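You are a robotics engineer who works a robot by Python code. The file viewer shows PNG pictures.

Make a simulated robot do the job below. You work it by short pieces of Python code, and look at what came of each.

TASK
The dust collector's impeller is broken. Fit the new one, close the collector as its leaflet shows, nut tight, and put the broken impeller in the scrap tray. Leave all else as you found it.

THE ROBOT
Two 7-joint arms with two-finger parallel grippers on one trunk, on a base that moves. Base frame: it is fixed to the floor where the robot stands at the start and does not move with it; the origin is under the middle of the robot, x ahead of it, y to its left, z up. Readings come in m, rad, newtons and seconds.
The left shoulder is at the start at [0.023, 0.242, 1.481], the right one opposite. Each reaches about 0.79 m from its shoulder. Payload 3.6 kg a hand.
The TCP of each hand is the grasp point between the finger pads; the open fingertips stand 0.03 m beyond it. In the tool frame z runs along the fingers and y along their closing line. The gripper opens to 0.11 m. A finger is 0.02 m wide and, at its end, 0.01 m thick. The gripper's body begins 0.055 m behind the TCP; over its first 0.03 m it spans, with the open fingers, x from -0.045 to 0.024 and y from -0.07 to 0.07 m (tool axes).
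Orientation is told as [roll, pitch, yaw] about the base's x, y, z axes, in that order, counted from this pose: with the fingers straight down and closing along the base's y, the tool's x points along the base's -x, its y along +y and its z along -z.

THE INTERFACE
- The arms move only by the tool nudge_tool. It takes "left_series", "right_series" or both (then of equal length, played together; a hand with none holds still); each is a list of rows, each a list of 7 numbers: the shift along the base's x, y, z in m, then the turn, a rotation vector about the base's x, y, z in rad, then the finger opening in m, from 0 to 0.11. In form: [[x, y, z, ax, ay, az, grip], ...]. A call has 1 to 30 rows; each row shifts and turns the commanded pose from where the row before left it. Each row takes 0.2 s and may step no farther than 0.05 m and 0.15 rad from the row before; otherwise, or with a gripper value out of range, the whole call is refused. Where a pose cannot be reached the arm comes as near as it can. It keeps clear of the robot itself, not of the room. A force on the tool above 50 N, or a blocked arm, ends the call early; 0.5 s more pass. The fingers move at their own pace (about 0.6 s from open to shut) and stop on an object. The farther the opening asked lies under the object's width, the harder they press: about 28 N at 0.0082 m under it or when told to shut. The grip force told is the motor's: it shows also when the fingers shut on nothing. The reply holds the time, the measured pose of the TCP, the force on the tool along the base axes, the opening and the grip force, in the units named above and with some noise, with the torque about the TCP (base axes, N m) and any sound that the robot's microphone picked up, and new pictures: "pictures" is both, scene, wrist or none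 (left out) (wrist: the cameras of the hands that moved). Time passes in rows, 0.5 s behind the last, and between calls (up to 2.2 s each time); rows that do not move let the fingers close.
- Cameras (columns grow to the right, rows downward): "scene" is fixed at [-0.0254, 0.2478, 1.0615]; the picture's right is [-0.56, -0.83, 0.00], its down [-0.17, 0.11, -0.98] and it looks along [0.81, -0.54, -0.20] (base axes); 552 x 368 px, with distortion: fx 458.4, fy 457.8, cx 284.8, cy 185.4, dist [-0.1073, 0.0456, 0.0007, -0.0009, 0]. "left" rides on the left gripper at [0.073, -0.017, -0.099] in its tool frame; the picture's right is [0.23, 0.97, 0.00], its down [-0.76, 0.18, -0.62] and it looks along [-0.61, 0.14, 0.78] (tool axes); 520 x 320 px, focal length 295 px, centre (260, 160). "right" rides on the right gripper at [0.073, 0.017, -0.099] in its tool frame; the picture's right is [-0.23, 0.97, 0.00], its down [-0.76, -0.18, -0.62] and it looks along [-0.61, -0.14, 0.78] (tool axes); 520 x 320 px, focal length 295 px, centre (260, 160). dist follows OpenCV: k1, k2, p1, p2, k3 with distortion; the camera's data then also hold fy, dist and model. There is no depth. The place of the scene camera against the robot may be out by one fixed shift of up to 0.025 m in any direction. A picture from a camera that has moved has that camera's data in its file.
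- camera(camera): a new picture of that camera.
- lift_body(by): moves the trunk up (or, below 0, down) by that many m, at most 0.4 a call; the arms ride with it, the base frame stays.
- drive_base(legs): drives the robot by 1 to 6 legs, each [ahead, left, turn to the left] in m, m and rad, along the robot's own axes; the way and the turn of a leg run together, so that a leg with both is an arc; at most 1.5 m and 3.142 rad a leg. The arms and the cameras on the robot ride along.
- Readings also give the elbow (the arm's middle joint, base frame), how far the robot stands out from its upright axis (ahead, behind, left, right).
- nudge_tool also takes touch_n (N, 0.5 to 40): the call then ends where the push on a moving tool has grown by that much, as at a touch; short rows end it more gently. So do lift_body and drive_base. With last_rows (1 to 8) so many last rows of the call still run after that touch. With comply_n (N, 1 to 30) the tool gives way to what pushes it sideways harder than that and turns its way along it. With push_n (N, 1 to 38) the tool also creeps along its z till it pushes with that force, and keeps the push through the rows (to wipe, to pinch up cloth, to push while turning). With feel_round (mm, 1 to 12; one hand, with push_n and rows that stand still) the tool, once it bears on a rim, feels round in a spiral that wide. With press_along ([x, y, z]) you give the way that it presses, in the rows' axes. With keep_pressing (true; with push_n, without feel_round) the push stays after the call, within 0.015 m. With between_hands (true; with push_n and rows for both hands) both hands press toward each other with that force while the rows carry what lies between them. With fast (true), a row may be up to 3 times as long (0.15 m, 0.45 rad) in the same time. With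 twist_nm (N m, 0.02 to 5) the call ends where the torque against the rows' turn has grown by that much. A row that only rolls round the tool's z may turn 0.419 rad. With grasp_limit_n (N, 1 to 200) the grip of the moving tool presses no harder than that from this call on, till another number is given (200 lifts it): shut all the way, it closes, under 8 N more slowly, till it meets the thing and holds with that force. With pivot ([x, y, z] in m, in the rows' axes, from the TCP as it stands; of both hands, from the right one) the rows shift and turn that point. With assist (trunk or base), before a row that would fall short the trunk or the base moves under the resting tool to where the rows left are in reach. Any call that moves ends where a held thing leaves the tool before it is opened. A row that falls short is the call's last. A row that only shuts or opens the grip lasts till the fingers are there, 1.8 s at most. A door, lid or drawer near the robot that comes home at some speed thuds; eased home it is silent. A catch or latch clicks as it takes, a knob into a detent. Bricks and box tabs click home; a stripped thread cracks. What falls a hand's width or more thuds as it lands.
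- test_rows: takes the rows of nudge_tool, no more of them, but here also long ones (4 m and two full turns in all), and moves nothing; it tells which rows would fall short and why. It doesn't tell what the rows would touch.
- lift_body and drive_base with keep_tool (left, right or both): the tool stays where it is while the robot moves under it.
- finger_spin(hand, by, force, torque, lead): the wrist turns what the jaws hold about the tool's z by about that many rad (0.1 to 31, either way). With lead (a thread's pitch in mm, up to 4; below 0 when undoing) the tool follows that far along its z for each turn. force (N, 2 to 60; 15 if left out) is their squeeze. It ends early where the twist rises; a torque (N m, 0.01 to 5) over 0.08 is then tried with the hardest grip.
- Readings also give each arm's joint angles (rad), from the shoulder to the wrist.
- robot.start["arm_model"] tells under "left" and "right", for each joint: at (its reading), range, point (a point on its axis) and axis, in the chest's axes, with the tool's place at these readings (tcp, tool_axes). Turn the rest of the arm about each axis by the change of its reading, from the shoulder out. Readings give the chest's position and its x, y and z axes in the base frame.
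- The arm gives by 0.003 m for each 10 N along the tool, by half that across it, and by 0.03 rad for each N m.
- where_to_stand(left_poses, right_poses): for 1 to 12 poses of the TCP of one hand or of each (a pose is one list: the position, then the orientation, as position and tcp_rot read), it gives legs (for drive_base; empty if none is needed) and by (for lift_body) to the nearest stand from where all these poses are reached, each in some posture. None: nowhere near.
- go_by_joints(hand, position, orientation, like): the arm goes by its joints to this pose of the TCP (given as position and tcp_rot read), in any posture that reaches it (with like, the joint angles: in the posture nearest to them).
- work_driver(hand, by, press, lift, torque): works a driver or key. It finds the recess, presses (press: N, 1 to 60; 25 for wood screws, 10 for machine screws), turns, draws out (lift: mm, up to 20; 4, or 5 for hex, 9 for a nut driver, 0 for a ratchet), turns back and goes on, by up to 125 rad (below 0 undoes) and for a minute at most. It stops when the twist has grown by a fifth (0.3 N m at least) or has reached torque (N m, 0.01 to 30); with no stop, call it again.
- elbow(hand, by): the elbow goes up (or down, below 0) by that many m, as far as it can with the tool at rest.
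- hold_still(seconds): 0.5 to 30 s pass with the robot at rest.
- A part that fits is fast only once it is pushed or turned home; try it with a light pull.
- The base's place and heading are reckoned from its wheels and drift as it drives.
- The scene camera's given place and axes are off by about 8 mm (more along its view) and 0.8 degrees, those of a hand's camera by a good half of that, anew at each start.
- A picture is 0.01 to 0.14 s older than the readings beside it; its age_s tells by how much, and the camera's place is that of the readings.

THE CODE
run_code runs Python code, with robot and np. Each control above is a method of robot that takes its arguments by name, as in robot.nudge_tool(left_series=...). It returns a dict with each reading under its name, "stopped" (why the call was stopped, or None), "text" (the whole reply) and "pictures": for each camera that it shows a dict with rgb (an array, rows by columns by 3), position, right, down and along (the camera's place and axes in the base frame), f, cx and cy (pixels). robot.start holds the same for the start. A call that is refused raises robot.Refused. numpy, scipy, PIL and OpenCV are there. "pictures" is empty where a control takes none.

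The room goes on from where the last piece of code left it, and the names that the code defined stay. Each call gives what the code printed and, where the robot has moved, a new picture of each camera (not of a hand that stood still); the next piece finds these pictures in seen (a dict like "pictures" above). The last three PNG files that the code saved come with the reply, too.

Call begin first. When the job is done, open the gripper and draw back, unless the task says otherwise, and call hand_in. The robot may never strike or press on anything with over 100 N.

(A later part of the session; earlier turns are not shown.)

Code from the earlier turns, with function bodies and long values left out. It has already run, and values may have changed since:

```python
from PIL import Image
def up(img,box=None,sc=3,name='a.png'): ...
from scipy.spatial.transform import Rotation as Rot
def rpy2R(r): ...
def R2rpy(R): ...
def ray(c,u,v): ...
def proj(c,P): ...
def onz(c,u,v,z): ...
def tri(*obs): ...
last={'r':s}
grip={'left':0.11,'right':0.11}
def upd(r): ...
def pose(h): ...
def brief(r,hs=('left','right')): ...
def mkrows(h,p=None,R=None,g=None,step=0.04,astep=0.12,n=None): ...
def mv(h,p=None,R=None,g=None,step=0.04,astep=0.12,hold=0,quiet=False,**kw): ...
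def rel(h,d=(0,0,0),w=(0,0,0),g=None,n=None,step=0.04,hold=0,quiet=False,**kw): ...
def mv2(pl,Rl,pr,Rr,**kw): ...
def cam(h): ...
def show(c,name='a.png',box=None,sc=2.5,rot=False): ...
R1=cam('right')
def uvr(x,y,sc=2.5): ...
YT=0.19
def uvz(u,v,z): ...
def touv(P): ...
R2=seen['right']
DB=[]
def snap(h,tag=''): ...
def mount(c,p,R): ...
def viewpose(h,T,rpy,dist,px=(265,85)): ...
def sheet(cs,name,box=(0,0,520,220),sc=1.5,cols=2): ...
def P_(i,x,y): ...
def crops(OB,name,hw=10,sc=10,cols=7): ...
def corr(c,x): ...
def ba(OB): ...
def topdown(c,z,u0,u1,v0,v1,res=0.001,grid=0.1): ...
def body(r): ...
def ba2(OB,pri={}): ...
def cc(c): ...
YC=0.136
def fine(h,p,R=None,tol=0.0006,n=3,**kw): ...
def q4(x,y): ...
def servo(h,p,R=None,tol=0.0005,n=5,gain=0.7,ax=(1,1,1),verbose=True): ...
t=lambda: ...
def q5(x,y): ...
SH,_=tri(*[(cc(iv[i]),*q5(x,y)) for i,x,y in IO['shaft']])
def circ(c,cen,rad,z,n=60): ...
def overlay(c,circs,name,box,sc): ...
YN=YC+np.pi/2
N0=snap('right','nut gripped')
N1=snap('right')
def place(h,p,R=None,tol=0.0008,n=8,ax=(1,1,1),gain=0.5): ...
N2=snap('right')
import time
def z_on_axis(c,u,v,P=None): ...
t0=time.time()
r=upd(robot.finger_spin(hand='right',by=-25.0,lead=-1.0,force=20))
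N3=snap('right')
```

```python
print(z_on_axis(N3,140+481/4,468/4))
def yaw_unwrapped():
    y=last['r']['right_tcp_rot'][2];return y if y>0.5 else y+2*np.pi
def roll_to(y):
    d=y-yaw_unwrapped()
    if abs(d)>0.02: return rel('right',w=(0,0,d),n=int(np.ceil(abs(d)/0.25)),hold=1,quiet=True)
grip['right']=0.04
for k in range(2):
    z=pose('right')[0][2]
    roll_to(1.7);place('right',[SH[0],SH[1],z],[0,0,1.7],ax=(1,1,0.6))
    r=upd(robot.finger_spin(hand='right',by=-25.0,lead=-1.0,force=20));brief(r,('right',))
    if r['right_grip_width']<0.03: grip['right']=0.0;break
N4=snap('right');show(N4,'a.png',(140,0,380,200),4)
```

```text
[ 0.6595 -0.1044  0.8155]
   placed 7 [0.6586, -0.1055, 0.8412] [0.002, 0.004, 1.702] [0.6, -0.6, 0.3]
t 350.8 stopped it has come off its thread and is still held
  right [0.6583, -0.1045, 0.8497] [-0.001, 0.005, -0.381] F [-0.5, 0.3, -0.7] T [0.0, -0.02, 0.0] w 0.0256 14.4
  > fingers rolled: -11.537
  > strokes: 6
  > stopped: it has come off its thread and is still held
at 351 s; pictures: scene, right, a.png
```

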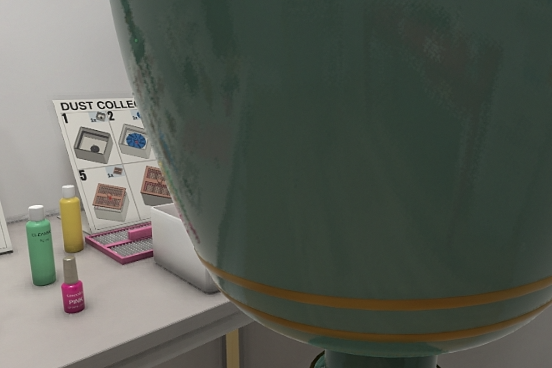

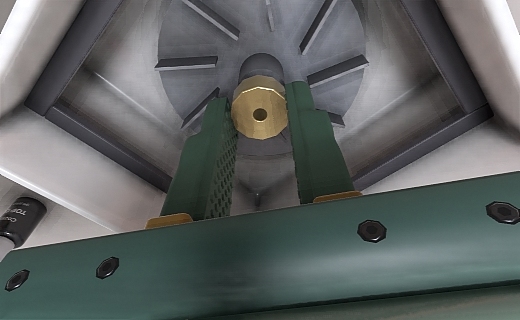

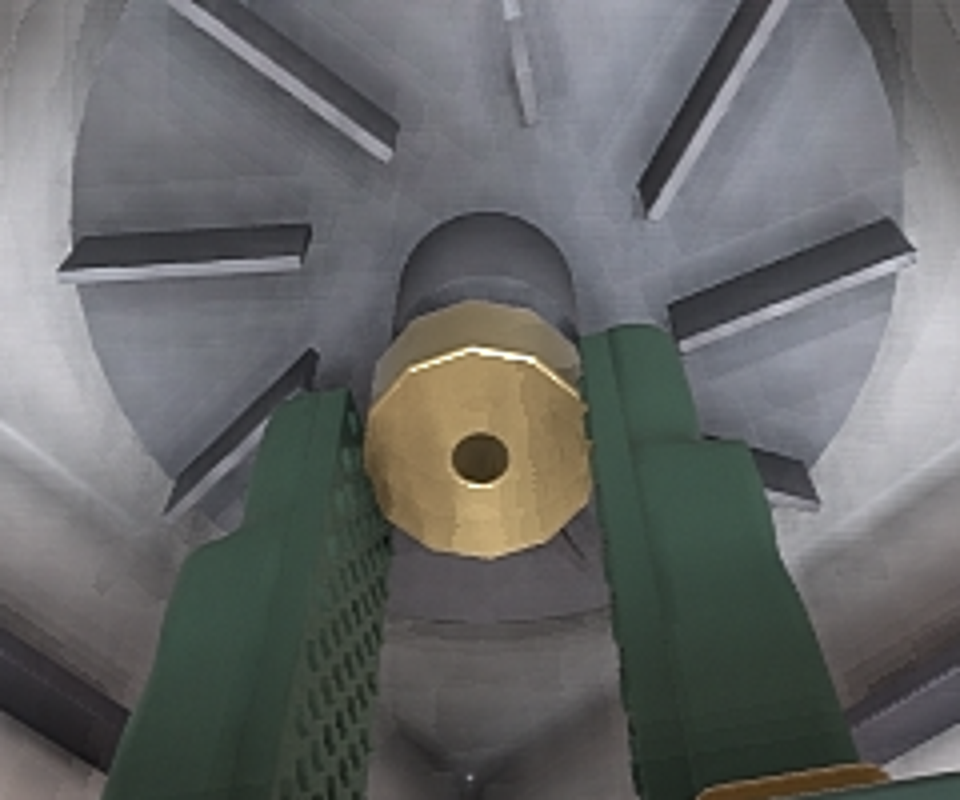

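```python
r=rel('right',[0,0,0.025],g=0.0,n=8,hold=1,touch_n=6)
r=rel('right',[0,0,0.06],hold=1)
roll_to(YT+np.pi/2)
NP=uvz(0.665,-0.40,0.935)
r=mv('right',NP,[0,0,YT+np.pi/2],step=0.025,hold=1);body(r)
A=snap('right')
print(robot.test_rows(right_series=[[0,0,-0.16,0,0,0,0]])['text'])
r=mv('right',[NP[0],NP[1],0.87],[0,0,YT+np.pi/2],step=0.02,hold=1);body(r)
sheet([A,snap('right')],'a.png')
```

```text
t 352.9 stopped None
  right [0.6585, -0.1052, 0.874] [-0.001, 0.005, -0.381] F [0.3, 0.1, -0.5] T [-0.02, 0.02, 0.0] w 0.0251 27.8
  > right joints allow a turn about the tool's z of: [2.618, -0.349]
t 353.6 stopped None
  right [0.6621, -0.1046, 0.9346] [-0.001, 0.005, -0.381] F [-0.1, -0.2, -1.5] T [-0.03, 0.02, 0.01] w 0.0251 27.5
  > right joints allow a turn about the tool's z of: [5.934, -0.349]
t 359.7 stopped None
  right [0.7262, -0.267, 0.935] [-0.001, 0.004, 1.758] F [-0.1, 0.1, -1.1] T [-0.02, 0.0, -0.03] w 0.0251 26.9
  > right joints allow a turn about the tool's z of: [2.269, -4.014]
  chest [0.2843, -0.0485, 1.2693] out [0.58, 0.32, 0.509, 0.471] elbL [0.5032 0.3269 1.1382] elbR [ 0.4101 -0.5016  1.0245] base [0.2532, -0.0556, 0.189]
every row is in reach
t 360.8 stopped None
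  right [0.7306, -0.2675, 0.8693] [0.003, -0.001, 1.769] F [-0.2, 0.0, -1.1] T [-0.01, -0.01, 0.01] w 0.0251 27.4
  > right joints allow a turn about the tool's z of: [2.443, -4.014]
  chest [0.2844, -0.0489, 1.2694] out [0.58, 0.32, 0.508, 0.415] elbL [0.5032 0.3269 1.1382] elbR [ 0.3932 -0.452   0.9904] base [0.2532, -0.0556, 0.189]
at 361 s; pictures: scene, right, a.png
```

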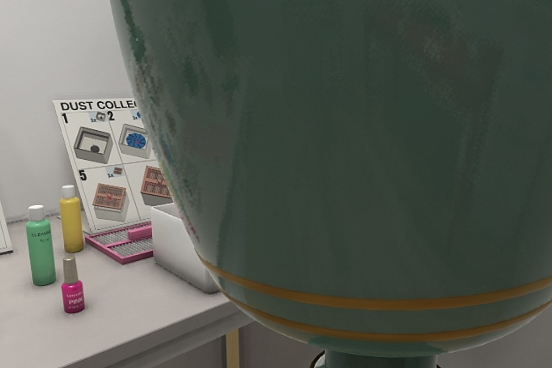

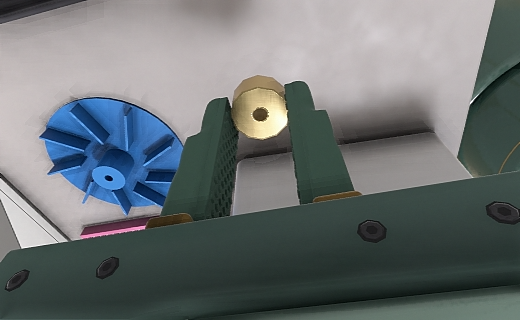

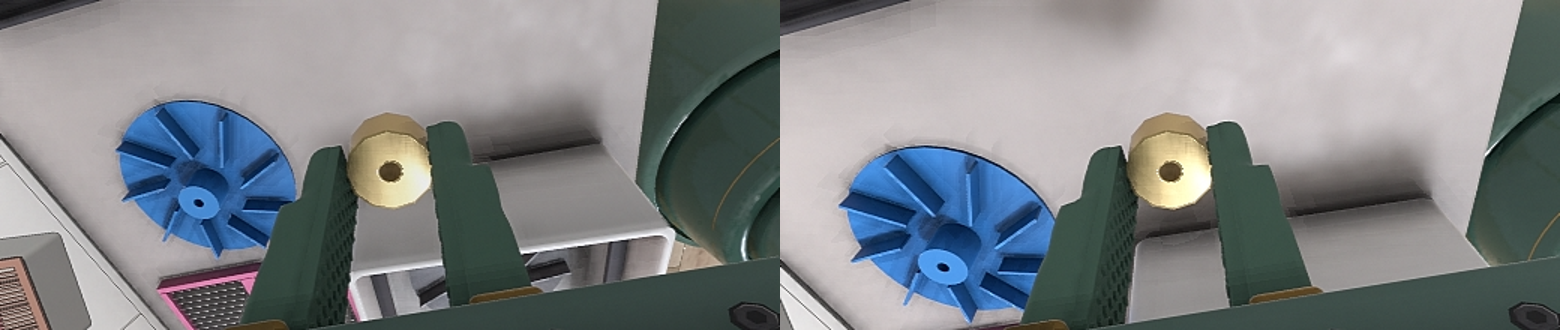

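```python
NEW_A=[DB[-2],DB[-1]]
r=mv('right',[NP[0],NP[1],0.805],[0,0,YT+np.pi/2],step=0.01,touch_n=3);body(r)
if not r['stopped']:
    r=rel('right',[0,0,-0.03],n=28,touch_n=2.5)
if r['stopped']:
    NUT_PUT=pose('right');NH=snap('right','nut on table held')
    r=rel('right',g=0.045,hold=2)
    NT0=snap('right','nut on table')
    r=rel('right',[0,0,0.06],step=0.02,hold=1);NT1=snap('right','nut on table')
    r=rel('right',[0,0,0.085],step=0.03,hold=1)
    sheet([NH,NT0,NT1],'a.png',(100,0,420,220),2.4)
```

```text
t 363.8 stopped None
  right [0.7285, -0.2677, 0.8062] [0.0, -0.008, 1.757] F [0.5, -0.1, -1.0] T [-0.01, 0.0, 0.02] w 0.0251 27.3
  > right joints allow a turn about the tool's z of: [1.396, -4.014]
  chest [0.2845, -0.0487, 1.2691] out [0.58, 0.32, 0.509, 0.4] elbL [0.5032 0.3269 1.1382] elbR [ 0.3788 -0.3907  0.9687] base [0.2532, -0.0556, 0.189]
t 366.2 stopped stopped in row 10 (right hand): the force on the tool changed by as much as was asked; the commanded pose now lies on the row's line, as far along as the tool got
  right [0.7289, -0.267, 0.7972] [-0.002, -0.006, 1.759] F [1.2, 0.1, 0.1] T [0.0, -0.05, -0.01] w 0.0251 27.0
  > right joints allow a turn about the tool's z of: [1.222, -4.014]
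  > stopped in row 10 (right hand): the force on the tool changed by as much as was asked; the commanded pose now lies on the row's line, as far along as the tool got
t 367.2 stopped None
  right [0.7293, -0.2669, 0.7968] [-0.002, -0.006, 1.759] F [0.1, 0.0, -0.5] T [0.02, -0.02, -0.01] w 0.0453 0.1
  > right joints allow a turn about the tool's z of: [1.222, -4.014]
t 368.2 stopped None
  right [0.7301, -0.2672, 0.8589] [-0.004, -0.004, 1.759] F [-0.2, 1.1, -0.6] T [-0.01, 0.0, 0.04] w 0.0453 0.1
  > right joints allow a turn about the tool's z of: [1.92, -4.014]
t 369.2 stopped None
  right [0.7297, -0.2688, 0.9419] [-0.004, -0.004, 1.759] F [0.2, 0.3, 1.1] T [0.02, 0.02, -0.04] w 0.0453 0.1
  > right joints allow a turn about the tool's z of: [2.269, -4.014]
at 369 s; pictures: scene, right, a.png
```

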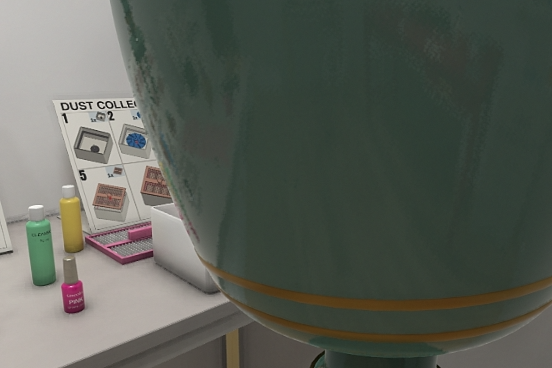

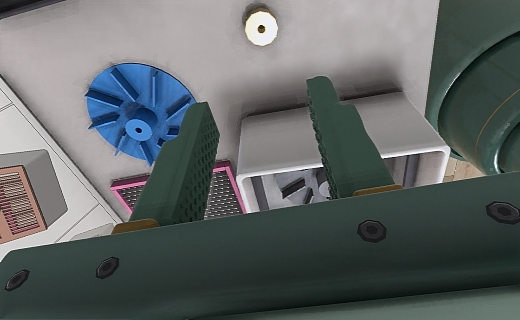

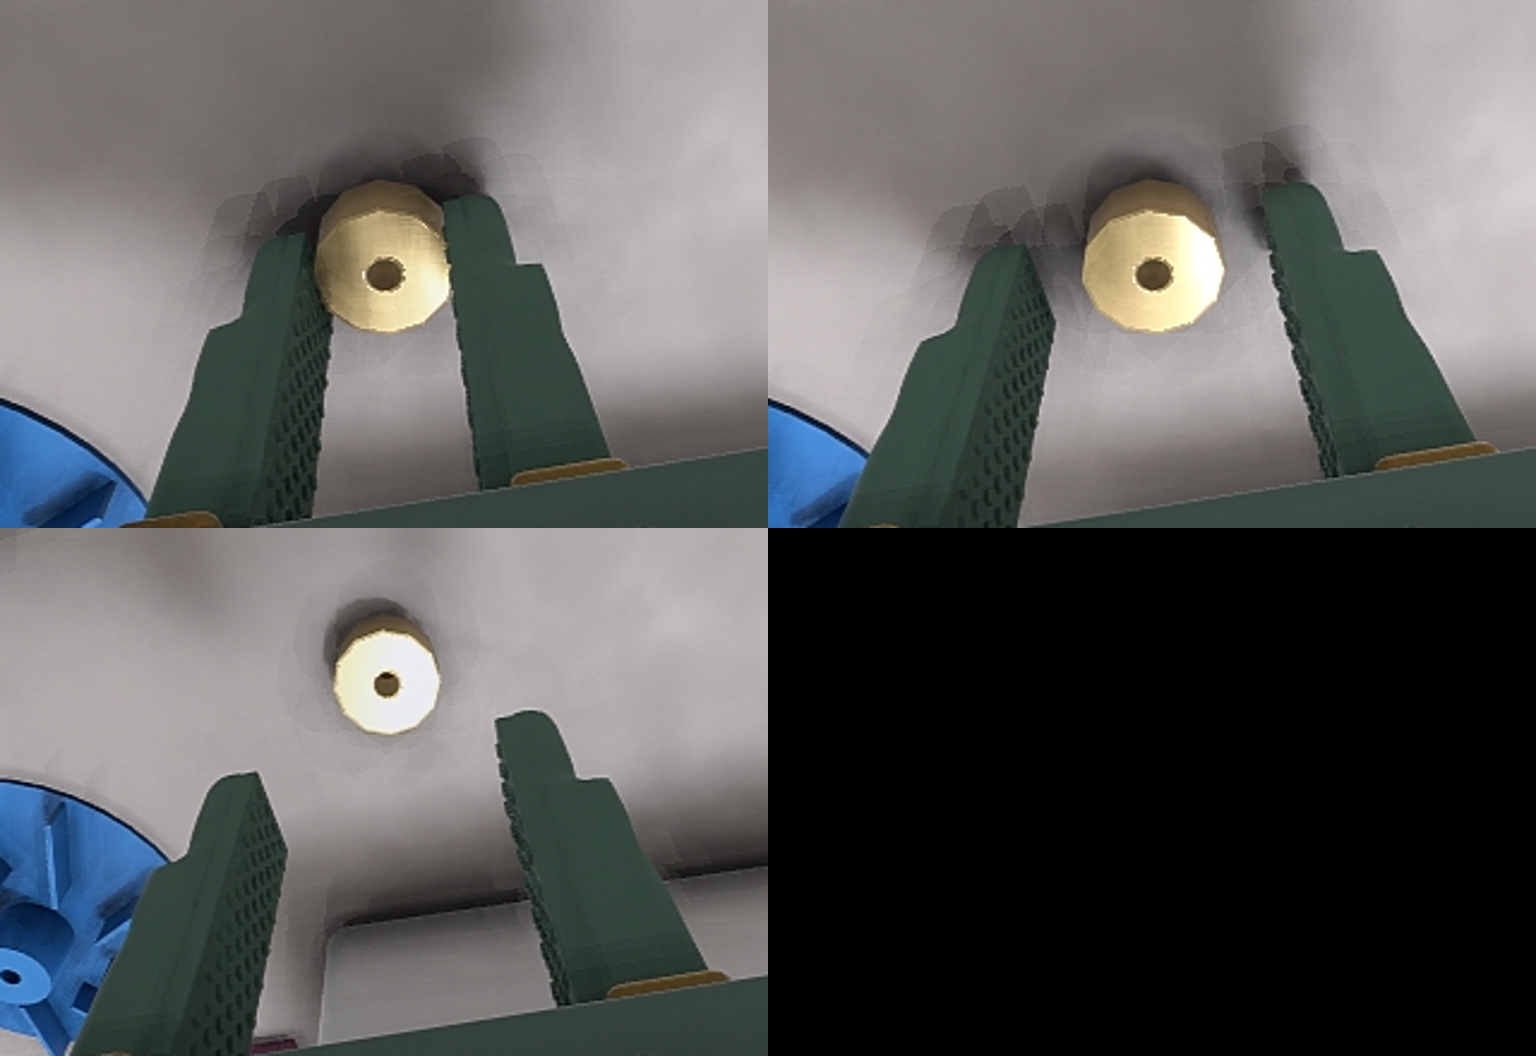

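```python
P,e=tri((cc(NT0),100+(1154-768)/2.4,274/2.4),(cc(NT1),100+387/2.4,(685-528)/2.4),(cc(dict(seen['right'],hand='right')),261.5,29));print('nut top',P,e)
NUT_T=P
top=onz(cc(NT0),100+(1151-768)/2.4,210/2.4,0.7735);print(top,z_on_axis(NT0,100+(1151-768)/2.4,180/2.4,top))
C=np.array([SH[0],SH[1],0.80]);iv2=[]
for yaw,dist,pitch in [(np.pi/2,0.21,0),(0.5,0.21,0),(3.3,0.21,0)]:
    rpy=[0,0,YC+yaw];p=viewpose('right',C,rpy,dist,(260,85))
    if not iv2: mv('right',[p[0],p[1],0.94],rpy,g=0.06,quiet=True)
    r=mv('right',p,rpy,hold=3);iv2.append(snap('right'))
sheet(iv2,'a.png',(200,25,320,145),4,3)
```

```text
nut top [ 0.7294 -0.266   0.7655] [0.0005, 0.0009, 0.0004]
[ 0.7287 -0.2831  0.7735] [ 0.7288 -0.2831  0.7605]
t 371.7 stopped None
  right [0.6597, -0.1164, 0.8921] [-0.005, -0.005, 1.703] F [0.0, 0.0, -0.4] T [0.02, -0.03, 0.0] w 0.0604 0.2
  > right joints allow a turn about the tool's z of: [2.094, -4.538]
t 374.2 stopped None
  right [0.6503, -0.1094, 0.8936] [0.007, -0.001, 0.636] F [-0.3, -0.3, 0.6] T [0.02, 0.03, 0.01] w 0.0604 0.2
  > right joints allow a turn about the tool's z of: [1.047, -5.585]
t 379.7 stopped None
  right [0.6666, -0.1042, 0.8903] [-0.003, -0.006, -2.848] F [-0.1, -0.5, -0.1] T [0.02, 0.01, -0.02] w 0.0604 0.1
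  > right joints allow a turn about the tool's z of: [3.84, -2.793]
at 380 s; pictures: scene, right, a.png
```

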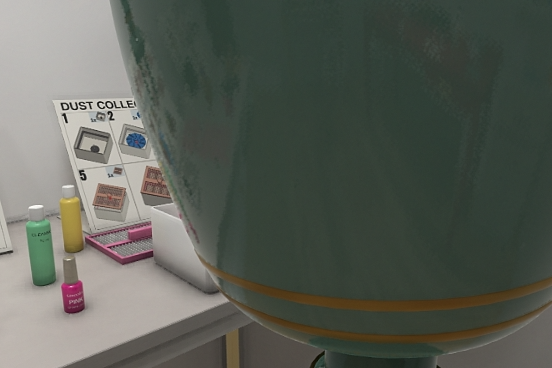

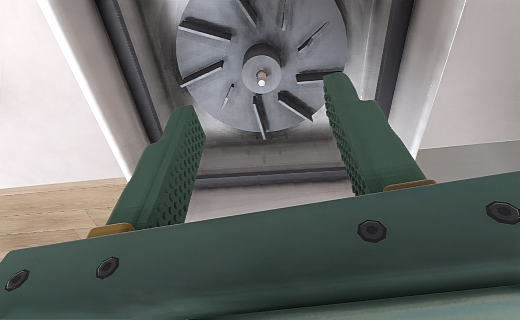

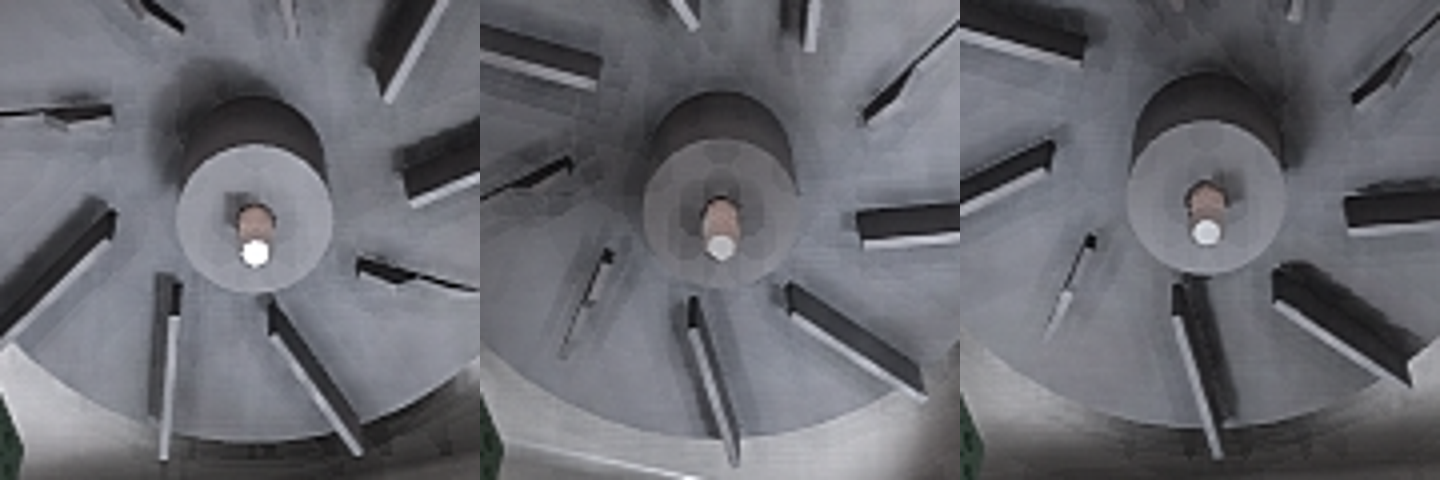

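```python
def q6(i,x,y): return (cc(iv2[i]),200+(x-480*i)/4,25+y/4)
TIP,e=tri(q6(0,256,253),q6(1,721,247),q6(2,1206,232));print('tip',TIP,e)
HUB,e=tri(q6(0,254.5,219),q6(1,720.5,214),q6(2,1206,198));print('hub',HUB,e)
print('dia',np.linalg.norm(onz(*q6(0,177,219),HUB[2])-onz(*q6(0,332,219),HUB[2])))
b,e=tri(q6(0,175,317),q6(1,790,310),q6(2,1084,62));print('blade inner',b,e,np.linalg.norm((b-TIP)[:2]))
top=onz(*q6(0,255,145),HUB[2]);print('hub base',z_on_axis(iv2[0],*q6(0,256,97)[1:],top))
```

```text
tip [ 0.6588 -0.1048  0.8116] [0.0007, 0.0006, 0.0001]
hub [ 0.6589 -0.1048  0.7987] [0.0007, 0.0007, 0.0001]
dia 0.02578048538869417
blade inner [ 0.6756 -0.0835  0.7882] [0.0015, 0.0012, 0.0006] 0.02710000094907065
hub base [ 0.6578 -0.1166  0.7757]
at 380 s; pictures: none, as the robot has not moved
```

```python
SH=np.array([0.6589,-0.1050,0.8116])
r=mv('right',[SH[0],SH[1],0.88],[0,0,YN],g=0.036,quiet=True)
r=mv('right',[SH[0],SH[1],0.84],[0,0,YN],step=0.01,hold=2)
place('right',[SH[0],SH[1],0.84],[0,0,YN],ax=(1,1,0.3))
r=rel('right',[0,0,0.8238-pose('right')[0][2]],n=8,touch_n=3,hold=2)
place('right',[SH[0],SH[1],0.8238],[0,0,YN],ax=(1,1,0.6))
H0=snap('right')
r=rel('right',g=0.0,hold=3)
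H1=snap('right','old hub gripped');OLD_GRASP=pose('right')
r=rel('right',[0,0,0.02],n=10,hold=2,touch_n=8)
H2=snap('right');sheet([H0,H1,H2],'a.png',(130,0,390,200),2,3)
```

```text
t 384.6 stopped None
  right [0.6577, -0.1054, 0.8408] [0.0, 0.005, 1.708] F [0.3, 0.3, -0.3] T [0.01, 0.0, -0.02] w 0.0362 0.1
  > right joints allow a turn about the tool's z of: [0.0, -4.538]
   placed 6 [0.6596, -0.1048, 0.8408] [-0.001, 0.001, 1.708] [0.4, -1.4, 0.8]
t 392.3 stopped None
  right [0.6601, -0.106, 0.8226] [-0.001, 0.001, 1.708] F [0.3, 0.3, 0.9] T [-0.01, 0.04, 0.01] w 0.0362 0.0
  > right joints allow a turn about the tool's z of: [0.0, -4.538]
   placed 7 [0.6591, -0.105, 0.825] [0.002, 0.0, 1.702] [0.5, -0.6, -0.5]
t 400.7 stopped None
  right [0.6595, -0.1048, 0.8247] [0.002, 0.0, 1.702] F [0.2, 0.0, 0.0] T [0.02, -0.02, 0.02] w 0.0248 28.1
  > right joints allow a turn about the tool's z of: [0.0, -4.538]
t 403.3 stopped None
  right [0.659, -0.1056, 0.844] [0.002, -0.002, 1.702] F [-0.3, 2.3, -1.4] T [0.05, -0.02, 0.01] w 0.0248 27.4
  > right joints allow a turn about the tool's z of: [0.175, -4.538]
at 403 s; pictures: scene, right, a.png
```

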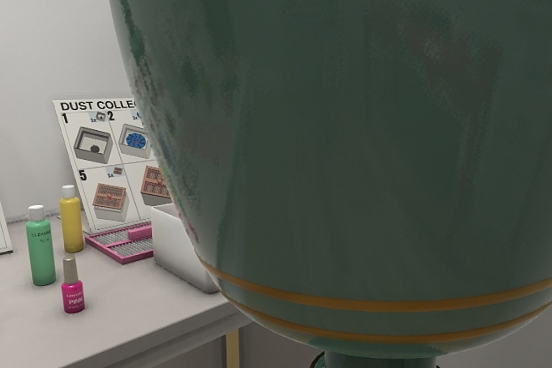

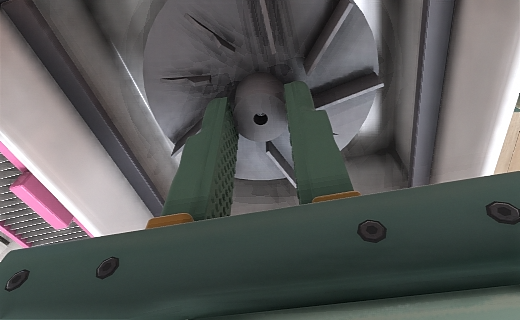

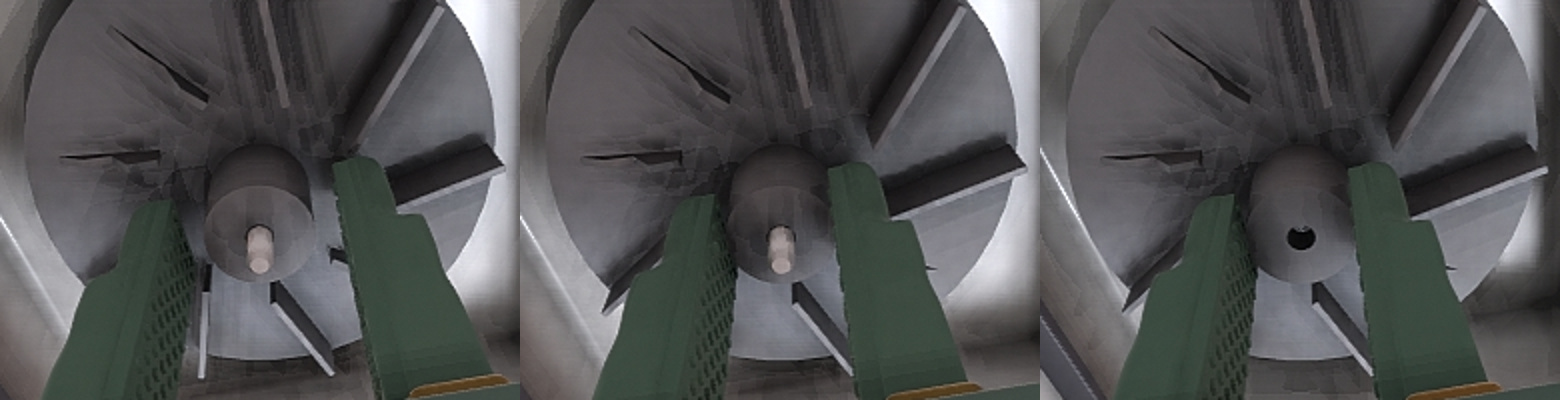

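```python
r=rel('right',[0,0,0.025],n=12,hold=1,touch_n=8)
if not r['stopped']:
    r=rel('right',[0,0,0.075],n=6,hold=1,touch_n=6)
if not r['stopped']:
    r=mv('right',uvz(0.74,-0.38,0.94),[0,0,YT+0.5],step=0.025,hold=1);body(r)
    r=upd(robot.lift_body(by=-0.085,keep_tool='both'));brief(r);body(r)
    print(robot.test_rows(right_series=mkrows('right',uvz(0.815,-0.54,0.92),[0,0,YT+0.1])+[[0,0,-0.11,0,0,0,0]])['text'])
    T0=snap('right');show(T0,'a.png',(0,0,520,240),2.5)
```

```text
t 406.1 stopped None
  right [0.6579, -0.1048, 0.8674] [0.002, 0.0, 1.702] F [0.5, 0.7, -0.6] T [0.02, -0.03, 0.03] w 0.0248 28.2
  > right joints allow a turn about the tool's z of: [0.524, -4.538]
t 409.6 stopped None
  right [0.6584, -0.1048, 0.9447] [0.002, 0.001, 1.702] F [0.7, -0.6, -0.2] T [-0.01, -0.01, 0.0] w 0.0248 27.9
  > right joints allow a turn about the tool's z of: [1.571, -4.538]
t 412.0 stopped None
  right [0.8017, -0.2342, 0.9403] [0.004, 0.002, 0.691] F [0.4, -0.4, -0.7] T [0.01, 0.0, -0.03] w 0.0248 27.6
  > right joints allow a turn about the tool's z of: [1.571, -5.061]
  chest [0.2853, -0.0486, 1.2681] out [0.58, 0.32, 0.509, 0.386] elbL [0.5022 0.3286 1.1377] elbR [ 0.4763 -0.4246  1.0269] base [0.2532, -0.0556, 0.189]
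t 414.0 stopped None
  left [0.7121, 0.344, 0.9609] [0.003, -0.002, 0.187] F [-0.3, 0.6, -1.0] T [0.02, 0.03, 0.04] w 0.0448 0.0
  right [0.8017, -0.2342, 0.9408] [0.002, -0.007, 0.691] F [0.2, -0.1, -0.1] T [-0.03, -0.03, -0.04] w 0.0248 28.0
  chest [0.3076, -0.0438, 1.1851] out [0.575, 0.32, 0.535, 0.489] elbL [0.5223 0.3554 1.0965] elbR [ 0.5145 -0.5128  1.0074] base [0.2532, -0.0556, 0.189]
every row is in reach
at 414 s; pictures: scene, right, a.png
```

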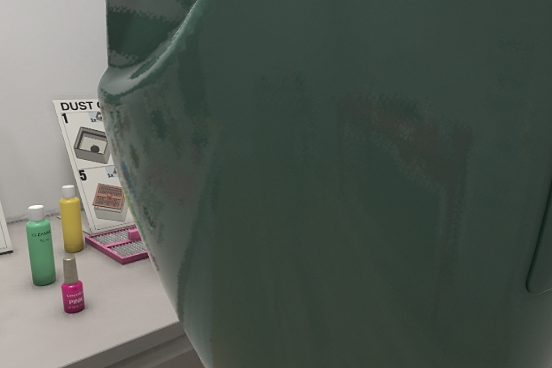

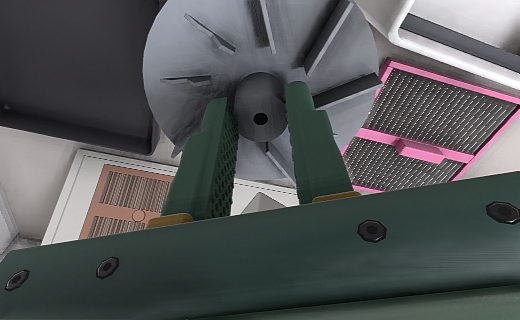

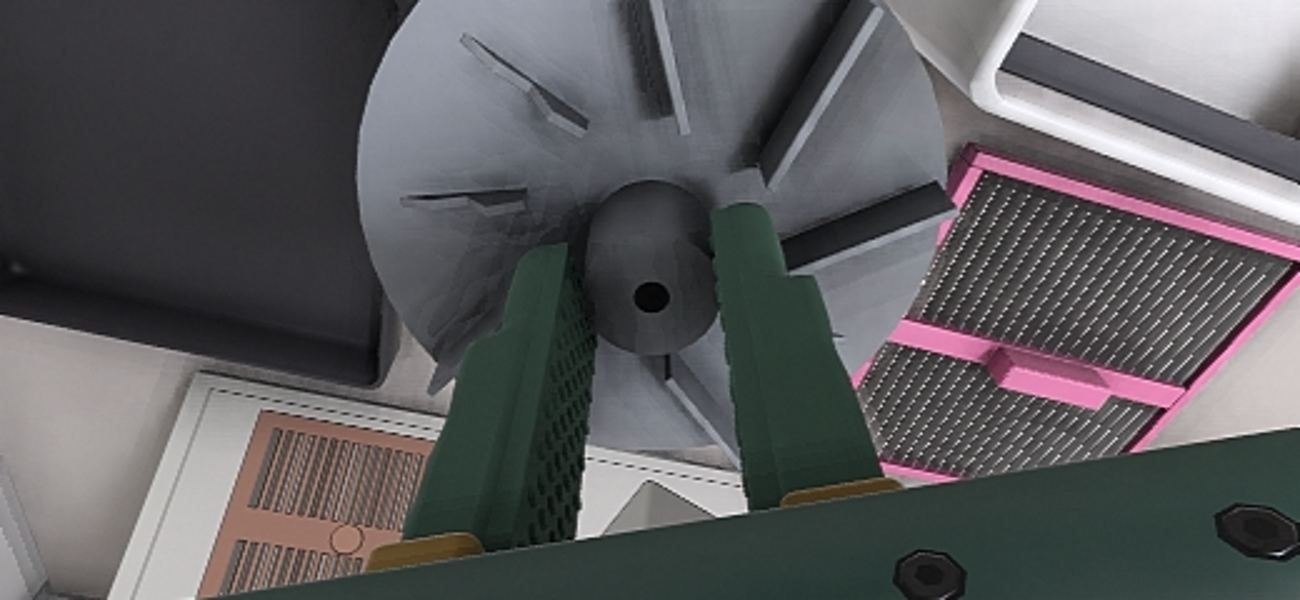

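```python
ims=[topdown(cc(c),0.781,0.68,0.95,-0.7,-0.4,0.0006,0.05) for c in (R2,T0,dict(R1,hand='right'))]
o=Image.new('RGB',(sum(i.width for i in ims),ims[0].height))
for k,i in enumerate(ims): o.paste(i,(k*i.width,0))
o.save('a.png')
r=mv('right',uvz(0.80,-0.45,0.90),[0,0,YT+0.3],step=0.02,hold=1);body(r)
```

```text
t 415.7 stopped None
  right [0.8686, -0.2921, 0.8991] [-0.002, 0.004, 0.491] F [0.6, -0.3, -0.9] T [0.03, 0.04, 0.01] w 0.0248 27.9
  > right joints allow a turn about the tool's z of: [1.396, -5.061]
  chest [0.3075, -0.0438, 1.1851] out [0.62, 0.32, 0.535, 0.45] elbL [0.5223 0.3554 1.0965] elbR [ 0.5265 -0.4819  0.9984] base [0.2532, -0.0556, 0.189]
at 416 s; pictures: scene, right, a.png
```

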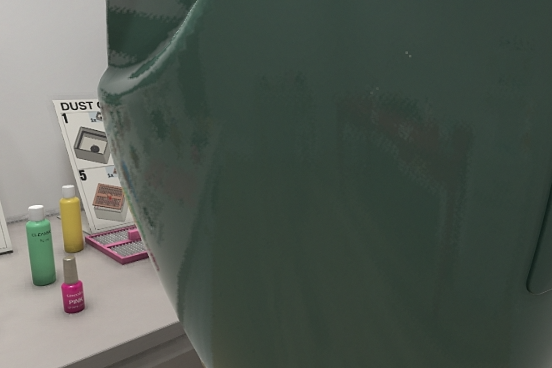

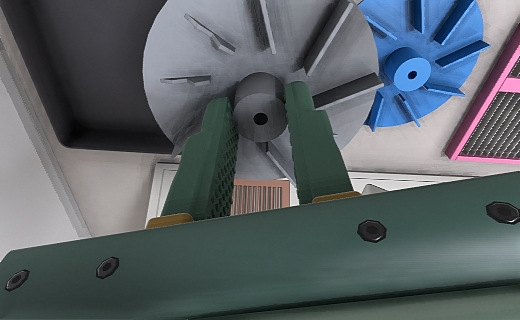

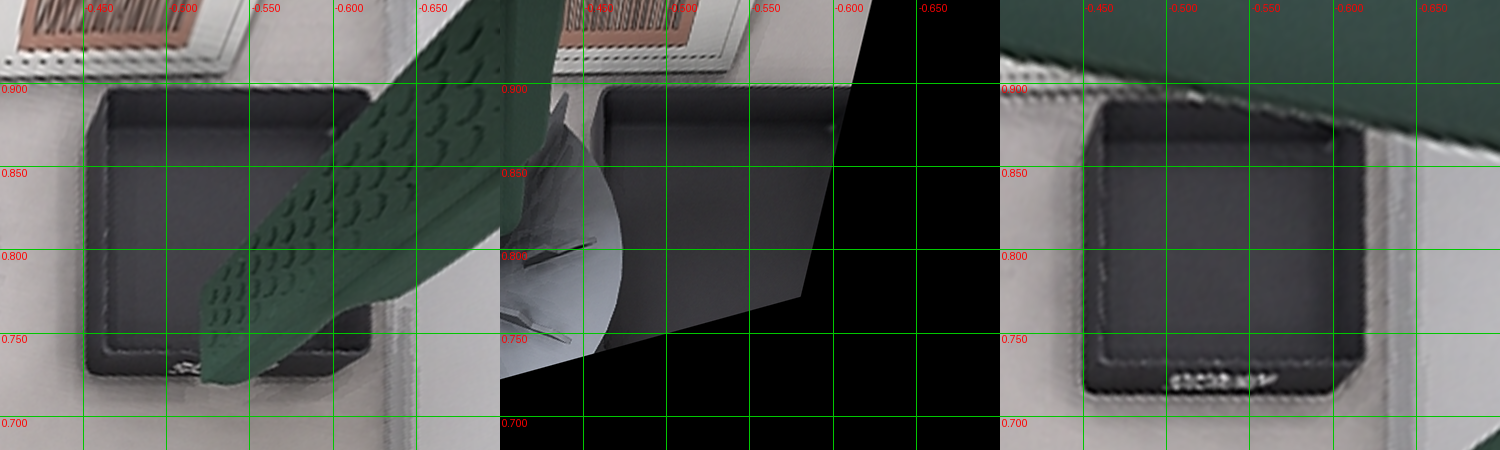

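```python
TP=uvz(0.815,-0.539,0.87)
r=mv('right',TP,[0,0,YT+0.1],step=0.015,hold=2);body(r)
A=snap('right')
r=mv('right',[TP[0],TP[1],0.83],[0,0,YT+0.1],step=0.005,touch_n=2.5);body(r)
if not r['stopped']:
    r=rel('right',[0,0,-0.028],n=20,touch_n=2.5);body(r)
sheet([A,snap('right')],'a.png')
```

```text
t 417.8 stopped None
  right [0.9043, -0.3739, 0.8689] [0.0, 0.002, 0.291] F [0.3, 1.0, -0.1] T [0.01, 0.01, 0.01] w 0.0248 27.7
  > right joints allow a turn about the tool's z of: [1.396, -5.061]
  chest [0.3077, -0.0438, 1.185] out [0.634, 0.32, 0.535, 0.494] elbL [0.5223 0.3554 1.0965] elbR [ 0.5428 -0.4611  1.0024] base [0.2532, -0.0556, 0.189]
t 419.8 stopped None
  right [0.9011, -0.3765, 0.83] [0.0, 0.0, 0.291] F [0.5, 0.0, -0.9] T [-0.01, -0.02, -0.02] w 0.0248 28.0
  > right joints allow a turn about the tool's z of: [1.222, -5.061]
  chest [0.3077, -0.0438, 1.1849] out [0.632, 0.32, 0.535, 0.495] elbL [0.5223 0.3554 1.0965] elbR [ 0.5412 -0.4427  0.9873] base [0.2532, -0.0556, 0.189]
t 423.2 stopped stopped in row 15 (right hand): the force on the tool changed by as much as was asked; the commanded pose now lies on the row's line, as far along as the tool got
  right [0.9023, -0.3757, 0.8104] [-0.002, 0.0, 0.291] F [-0.1, 0.2, -0.4] T [-0.01, -0.03, 0.0] w 0.0248 28.2
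  > right joints allow a turn about the tool's z of: [1.222, -5.061]
  > stopped in row 15 (right hand): the force on the tool changed by as much as was asked; the commanded pose now lies on the row's line, as far along as the tool got
  chest [0.3076, -0.0438, 1.1849] out [0.632, 0.32, 0.535, 0.495] elbL [0.5223 0.3554 1.0965] elbR [ 0.5443 -0.4372  0.9898] base [0.2532, -0.0556, 0.189]
at 423 s; pictures: scene, right, a.png
```

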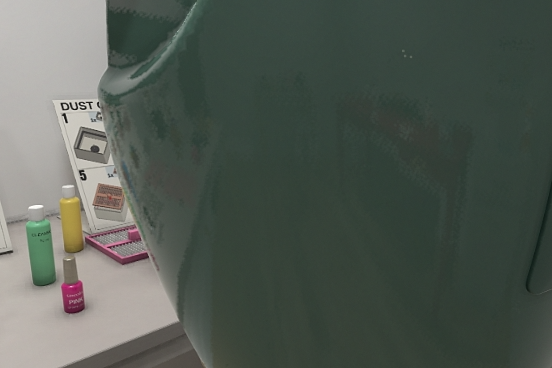

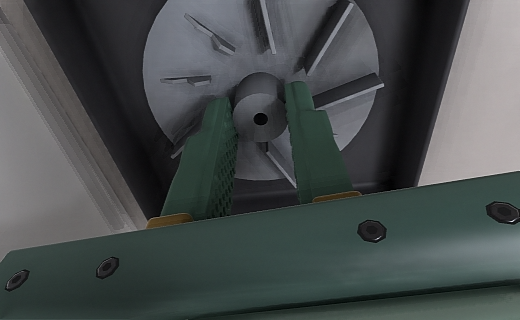

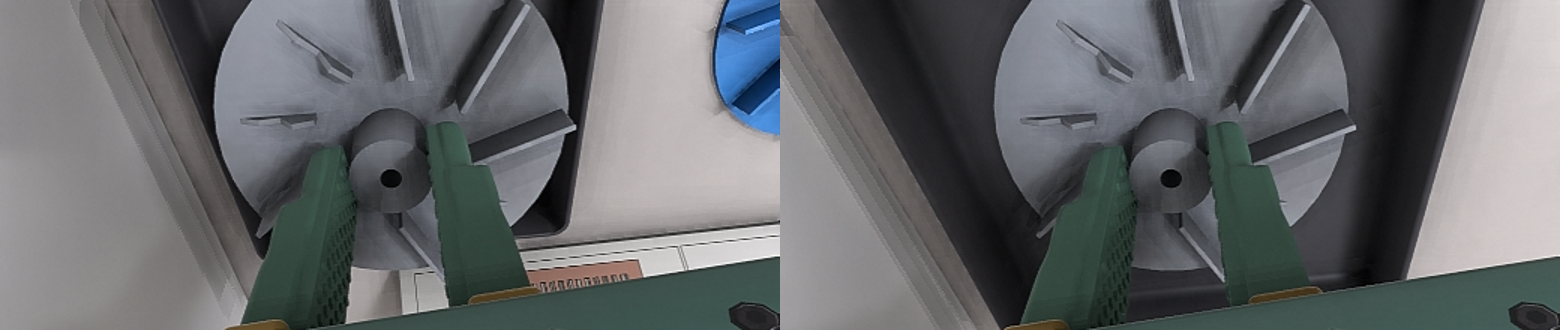

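```python
r=rel('right',[0,0,-0.0005],hold=1)
r=rel('right',g=0.038,hold=2)
r=rel('right',[0,0,0.09],step=0.02,hold=1)
TA=snap('right','tray')
NC=np.array([0.859,-0.179,0.783]);nv=[]
for yaw in [0.1,1.57]:
    rpy=[0,0,YT+yaw];p=viewpose('right',NC,rpy,0.22,(260,85))
    r=mv('right',p,rpy,g=0.05,step=0.03,hold=3);body(r);nv.append(snap('right'))
sheet([TA]+nv,'a.png',(160,0,360,170),2.6,3)
```

```text
t 423.7 stopped None
  right [0.9023, -0.3761, 0.8101] [0.0, 0.0, 0.291] F [-0.3, -1.1, 0.8] T [0.02, 0.01, 0.02] w 0.0248 28.0
  > right joints allow a turn about the tool's z of: [1.222, -5.061]
t 424.7 stopped None
  right [0.9013, -0.3757, 0.8115] [0.0, 0.002, 0.291] F [0.1, -0.2, -1.3] T [0.0, 0.03, 0.02] w 0.0377 0.1
  > right joints allow a turn about the tool's z of: [1.222, -5.061]
t 426.2 stopped None
  right [0.9003, -0.3748, 0.903] [-0.002, 0.002, 0.291] F [-0.3, -0.5, 0.5] T [0.0, -0.01, 0.02] w 0.0377 0.0
  > right joints allow a turn about the tool's z of: [1.571, -5.061]
t 428.3 stopped None
  right [0.8455, -0.1805, 0.8806] [0.001, -0.003, 0.282] F [0.5, -0.3, -0.7] T [-0.01, 0.0, 0.02] w 0.0498 0.0
  > right joints allow a turn about the tool's z of: [1.047, -5.411]
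  chest [0.3077, -0.0436, 1.1846] out [0.615, 0.32, 0.535, 0.346] elbL [0.5228 0.3537 1.0957] elbR [ 0.532  -0.3851  0.9606] base [0.2532, -0.0556, 0.189]
t 431.6 stopped None
  right [0.8578, -0.1927, 0.8847] [0.006, -0.001, 1.763] F [-0.4, 0.1, 0.4] T [-0.01, -0.03, 0.01] w 0.0498 0.0
  > right joints allow a turn about the tool's z of: [2.793, -4.014]
  chest [0.3076, -0.0437, 1.1849] out [0.626, 0.32, 0.535, 0.399] elbL [0.5246 0.3573 1.0959] elbR [ 0.5407 -0.4286  0.9848] base [0.2532, -0.0556, 0.189]
at 432 s; pictures: scene, right, a.png
```

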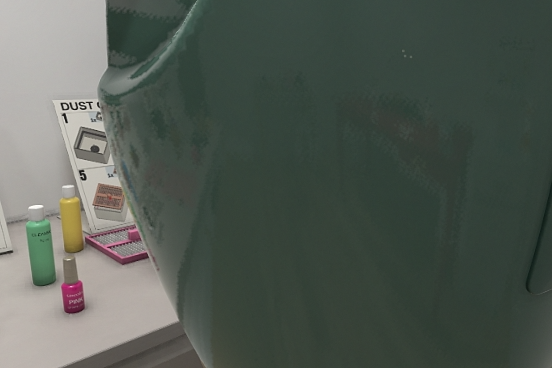

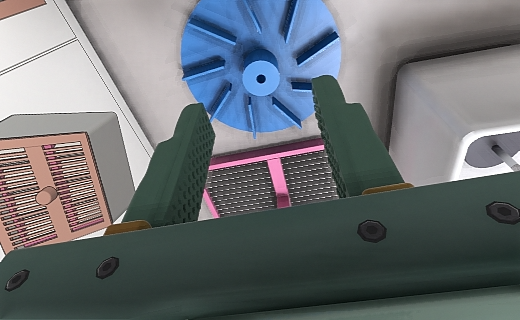

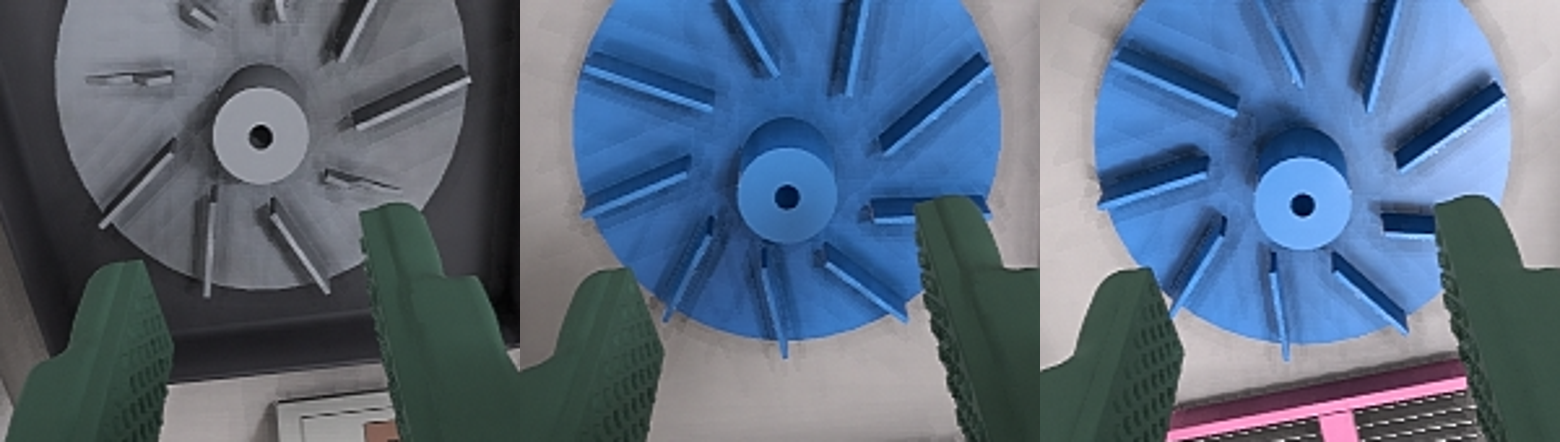

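```python
def q7(c,i,x,y): return (cc(c),160+(x-520*i)/2.6,y/2.6)
NH_,e=tri(q7(nv[0],1,787,197),q7(nv[1],2,1302.5,205));print(NH_,e)
print(onz(*q7(nv[0],1,787,197),0.782),onz(*q7(nv[1],2,1302.5,205),0.782))
NHC=NH_.copy()
YG=YT+np.pi/2
r=mv('right',[NHC[0],NHC[1],0.825],[0,0,YG],g=0.037,step=0.012,hold=2);body(r)
place('right',[NHC[0],NHC[1],0.825],[0,0,YG],ax=(1,1,0.3))
r=rel('right',[0,0,0.8075-pose('right')[0][2]],n=8,touch_n=3,hold=2)
A=snap('right');show(A,'a.png',(160,20,360,190),5)
print(onz(cc(H1),260,118.5,0.7987),OLD_GRASP[0])
```

```text
[ 0.857  -0.178   0.7821] [0.0001, 0.0001]
[ 0.8571 -0.1779  0.782 ] [ 0.8569 -0.1779  0.782 ]
t 433.3 stopped None
  right [0.8572, -0.1771, 0.8255] [-0.001, 0.004, 1.763] F [0.6, -0.8, -0.2] T [0.01, 0.02, -0.01] w 0.0369 0.2
  > right joints allow a turn about the tool's z of: [2.443, -4.014]
  chest [0.3076, -0.0438, 1.1846] out [0.628, 0.32, 0.535, 0.345] elbL [0.5229 0.3549 1.0985] elbR [ 0.5291 -0.387   0.9565] base [0.2532, -0.0556, 0.189]
   placed 1 [0.8576, -0.1779, 0.8251] [-0.001, 0.002, 1.763] [-0.5, -1.3, 0.5]
t 436.4 stopped None
  right [0.8568, -0.1797, 0.8076] [-0.001, 0.002, 1.763] F [0.5, 1.0, -0.3] T [0.03, -0.02, 0.0] w 0.0369 0.1
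  > right joints allow a turn about the tool's z of: [2.443, -4.014]
[ 0.6593 -0.104   0.7987] [ 0.6595 -0.1048  0.8247]
at 436 s; pictures: scene, right, a.png
```

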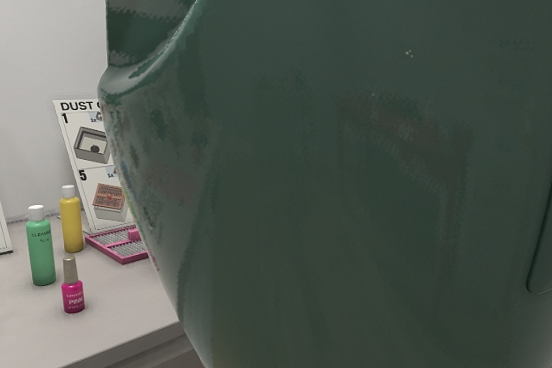

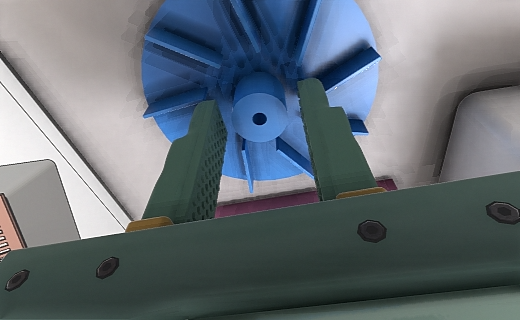

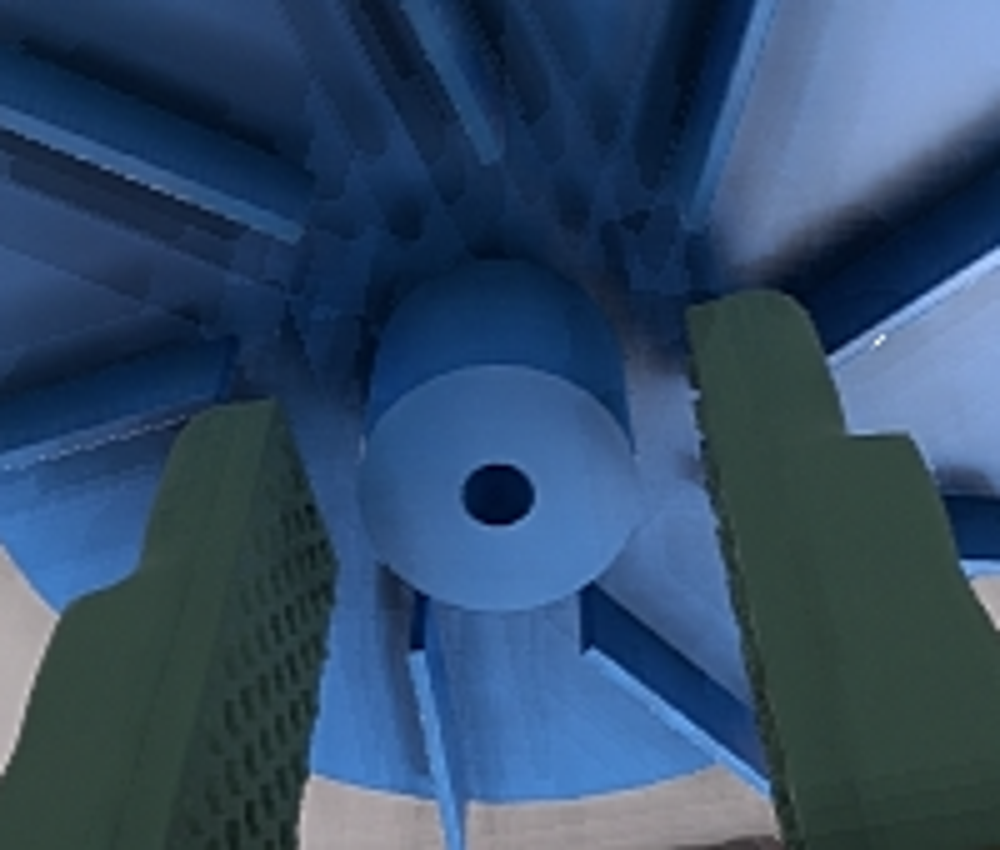

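```python
r=rel('right',[0,0.0006,0],g=0.030,hold=2)
r=rel('right',[0,0,-0.003],n=4,touch_n=2,hold=2)
r=rel('right',g=0.0,hold=3)
NEW_GRASP=pose('right');I0=snap('right','new gripped')
r=rel('right',[0,0,0.03],n=6,hold=2,touch_n=5)
I1=snap('right')
r=rel('right',[0,0,0.105],step=0.025,hold=1);body(r)
sheet([I0,I1],'a.png',(130,0,390,200),3,2)
```

```text
t 437.4 stopped None
  right [0.8577, -0.1776, 0.8058] [0.001, 0.002, 1.763] F [0.6, 0.5, -0.1] T [-0.03, 0.0, 0.0] w 0.03 0.0
  > right joints allow a turn about the tool's z of: [2.443, -4.014]
t 438.5 stopped stopped in row 3 (right hand): the force on the tool changed by as much as was asked; the commanded pose now lies on the row's line, as far along as the tool got
  right [0.8572, -0.1781, 0.8064] [-0.001, 0.002, 1.763] F [0.5, -0.5, 0.4] T [0.0, 0.01, 0.0] w 0.0302 0.1
  > right joints allow a turn about the tool's z of: [2.443, -4.014]
  > stopped in row 3 (right hand): the force on the tool changed by as much as was asked; the commanded pose now lies on the row's line, as far along as the tool got
t 439.6 stopped None
  right [0.8575, -0.178, 0.8064] [-0.001, 0.002, 1.763] F [0.4, -0.1, 1.2] T [0.01, -0.04, 0.01] w 0.0241 27.7
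  > right joints allow a turn about the tool's z of: [2.443, -4.014]
t 441.4 stopped None
  right [0.8576, -0.1766, 0.8379] [-0.001, 0.002, 1.763] F [0.0, -0.6, -1.4] T [0.01, -0.01, 0.03] w 0.0241 27.7
  > right joints allow a turn about the tool's z of: [2.618, -4.014]
t 443.1 stopped None
  right [0.8568, -0.1779, 0.9444] [0.001, 0.002, 1.763] F [0.3, 0.9, 0.0] T [0.03, -0.01, 0.01] w 0.0241 28.2
  > right joints allow a turn about the tool's z of: [2.269, -4.014]
  chest [0.3076, -0.0437, 1.1852] out [0.627, 0.32, 0.535, 0.411] elbL [0.5245 0.3548 1.0962] elbR [ 0.5616 -0.4405  1.0172] base [0.2532, -0.0556, 0.189]
at 443 s; pictures: scene, right, a.png
```

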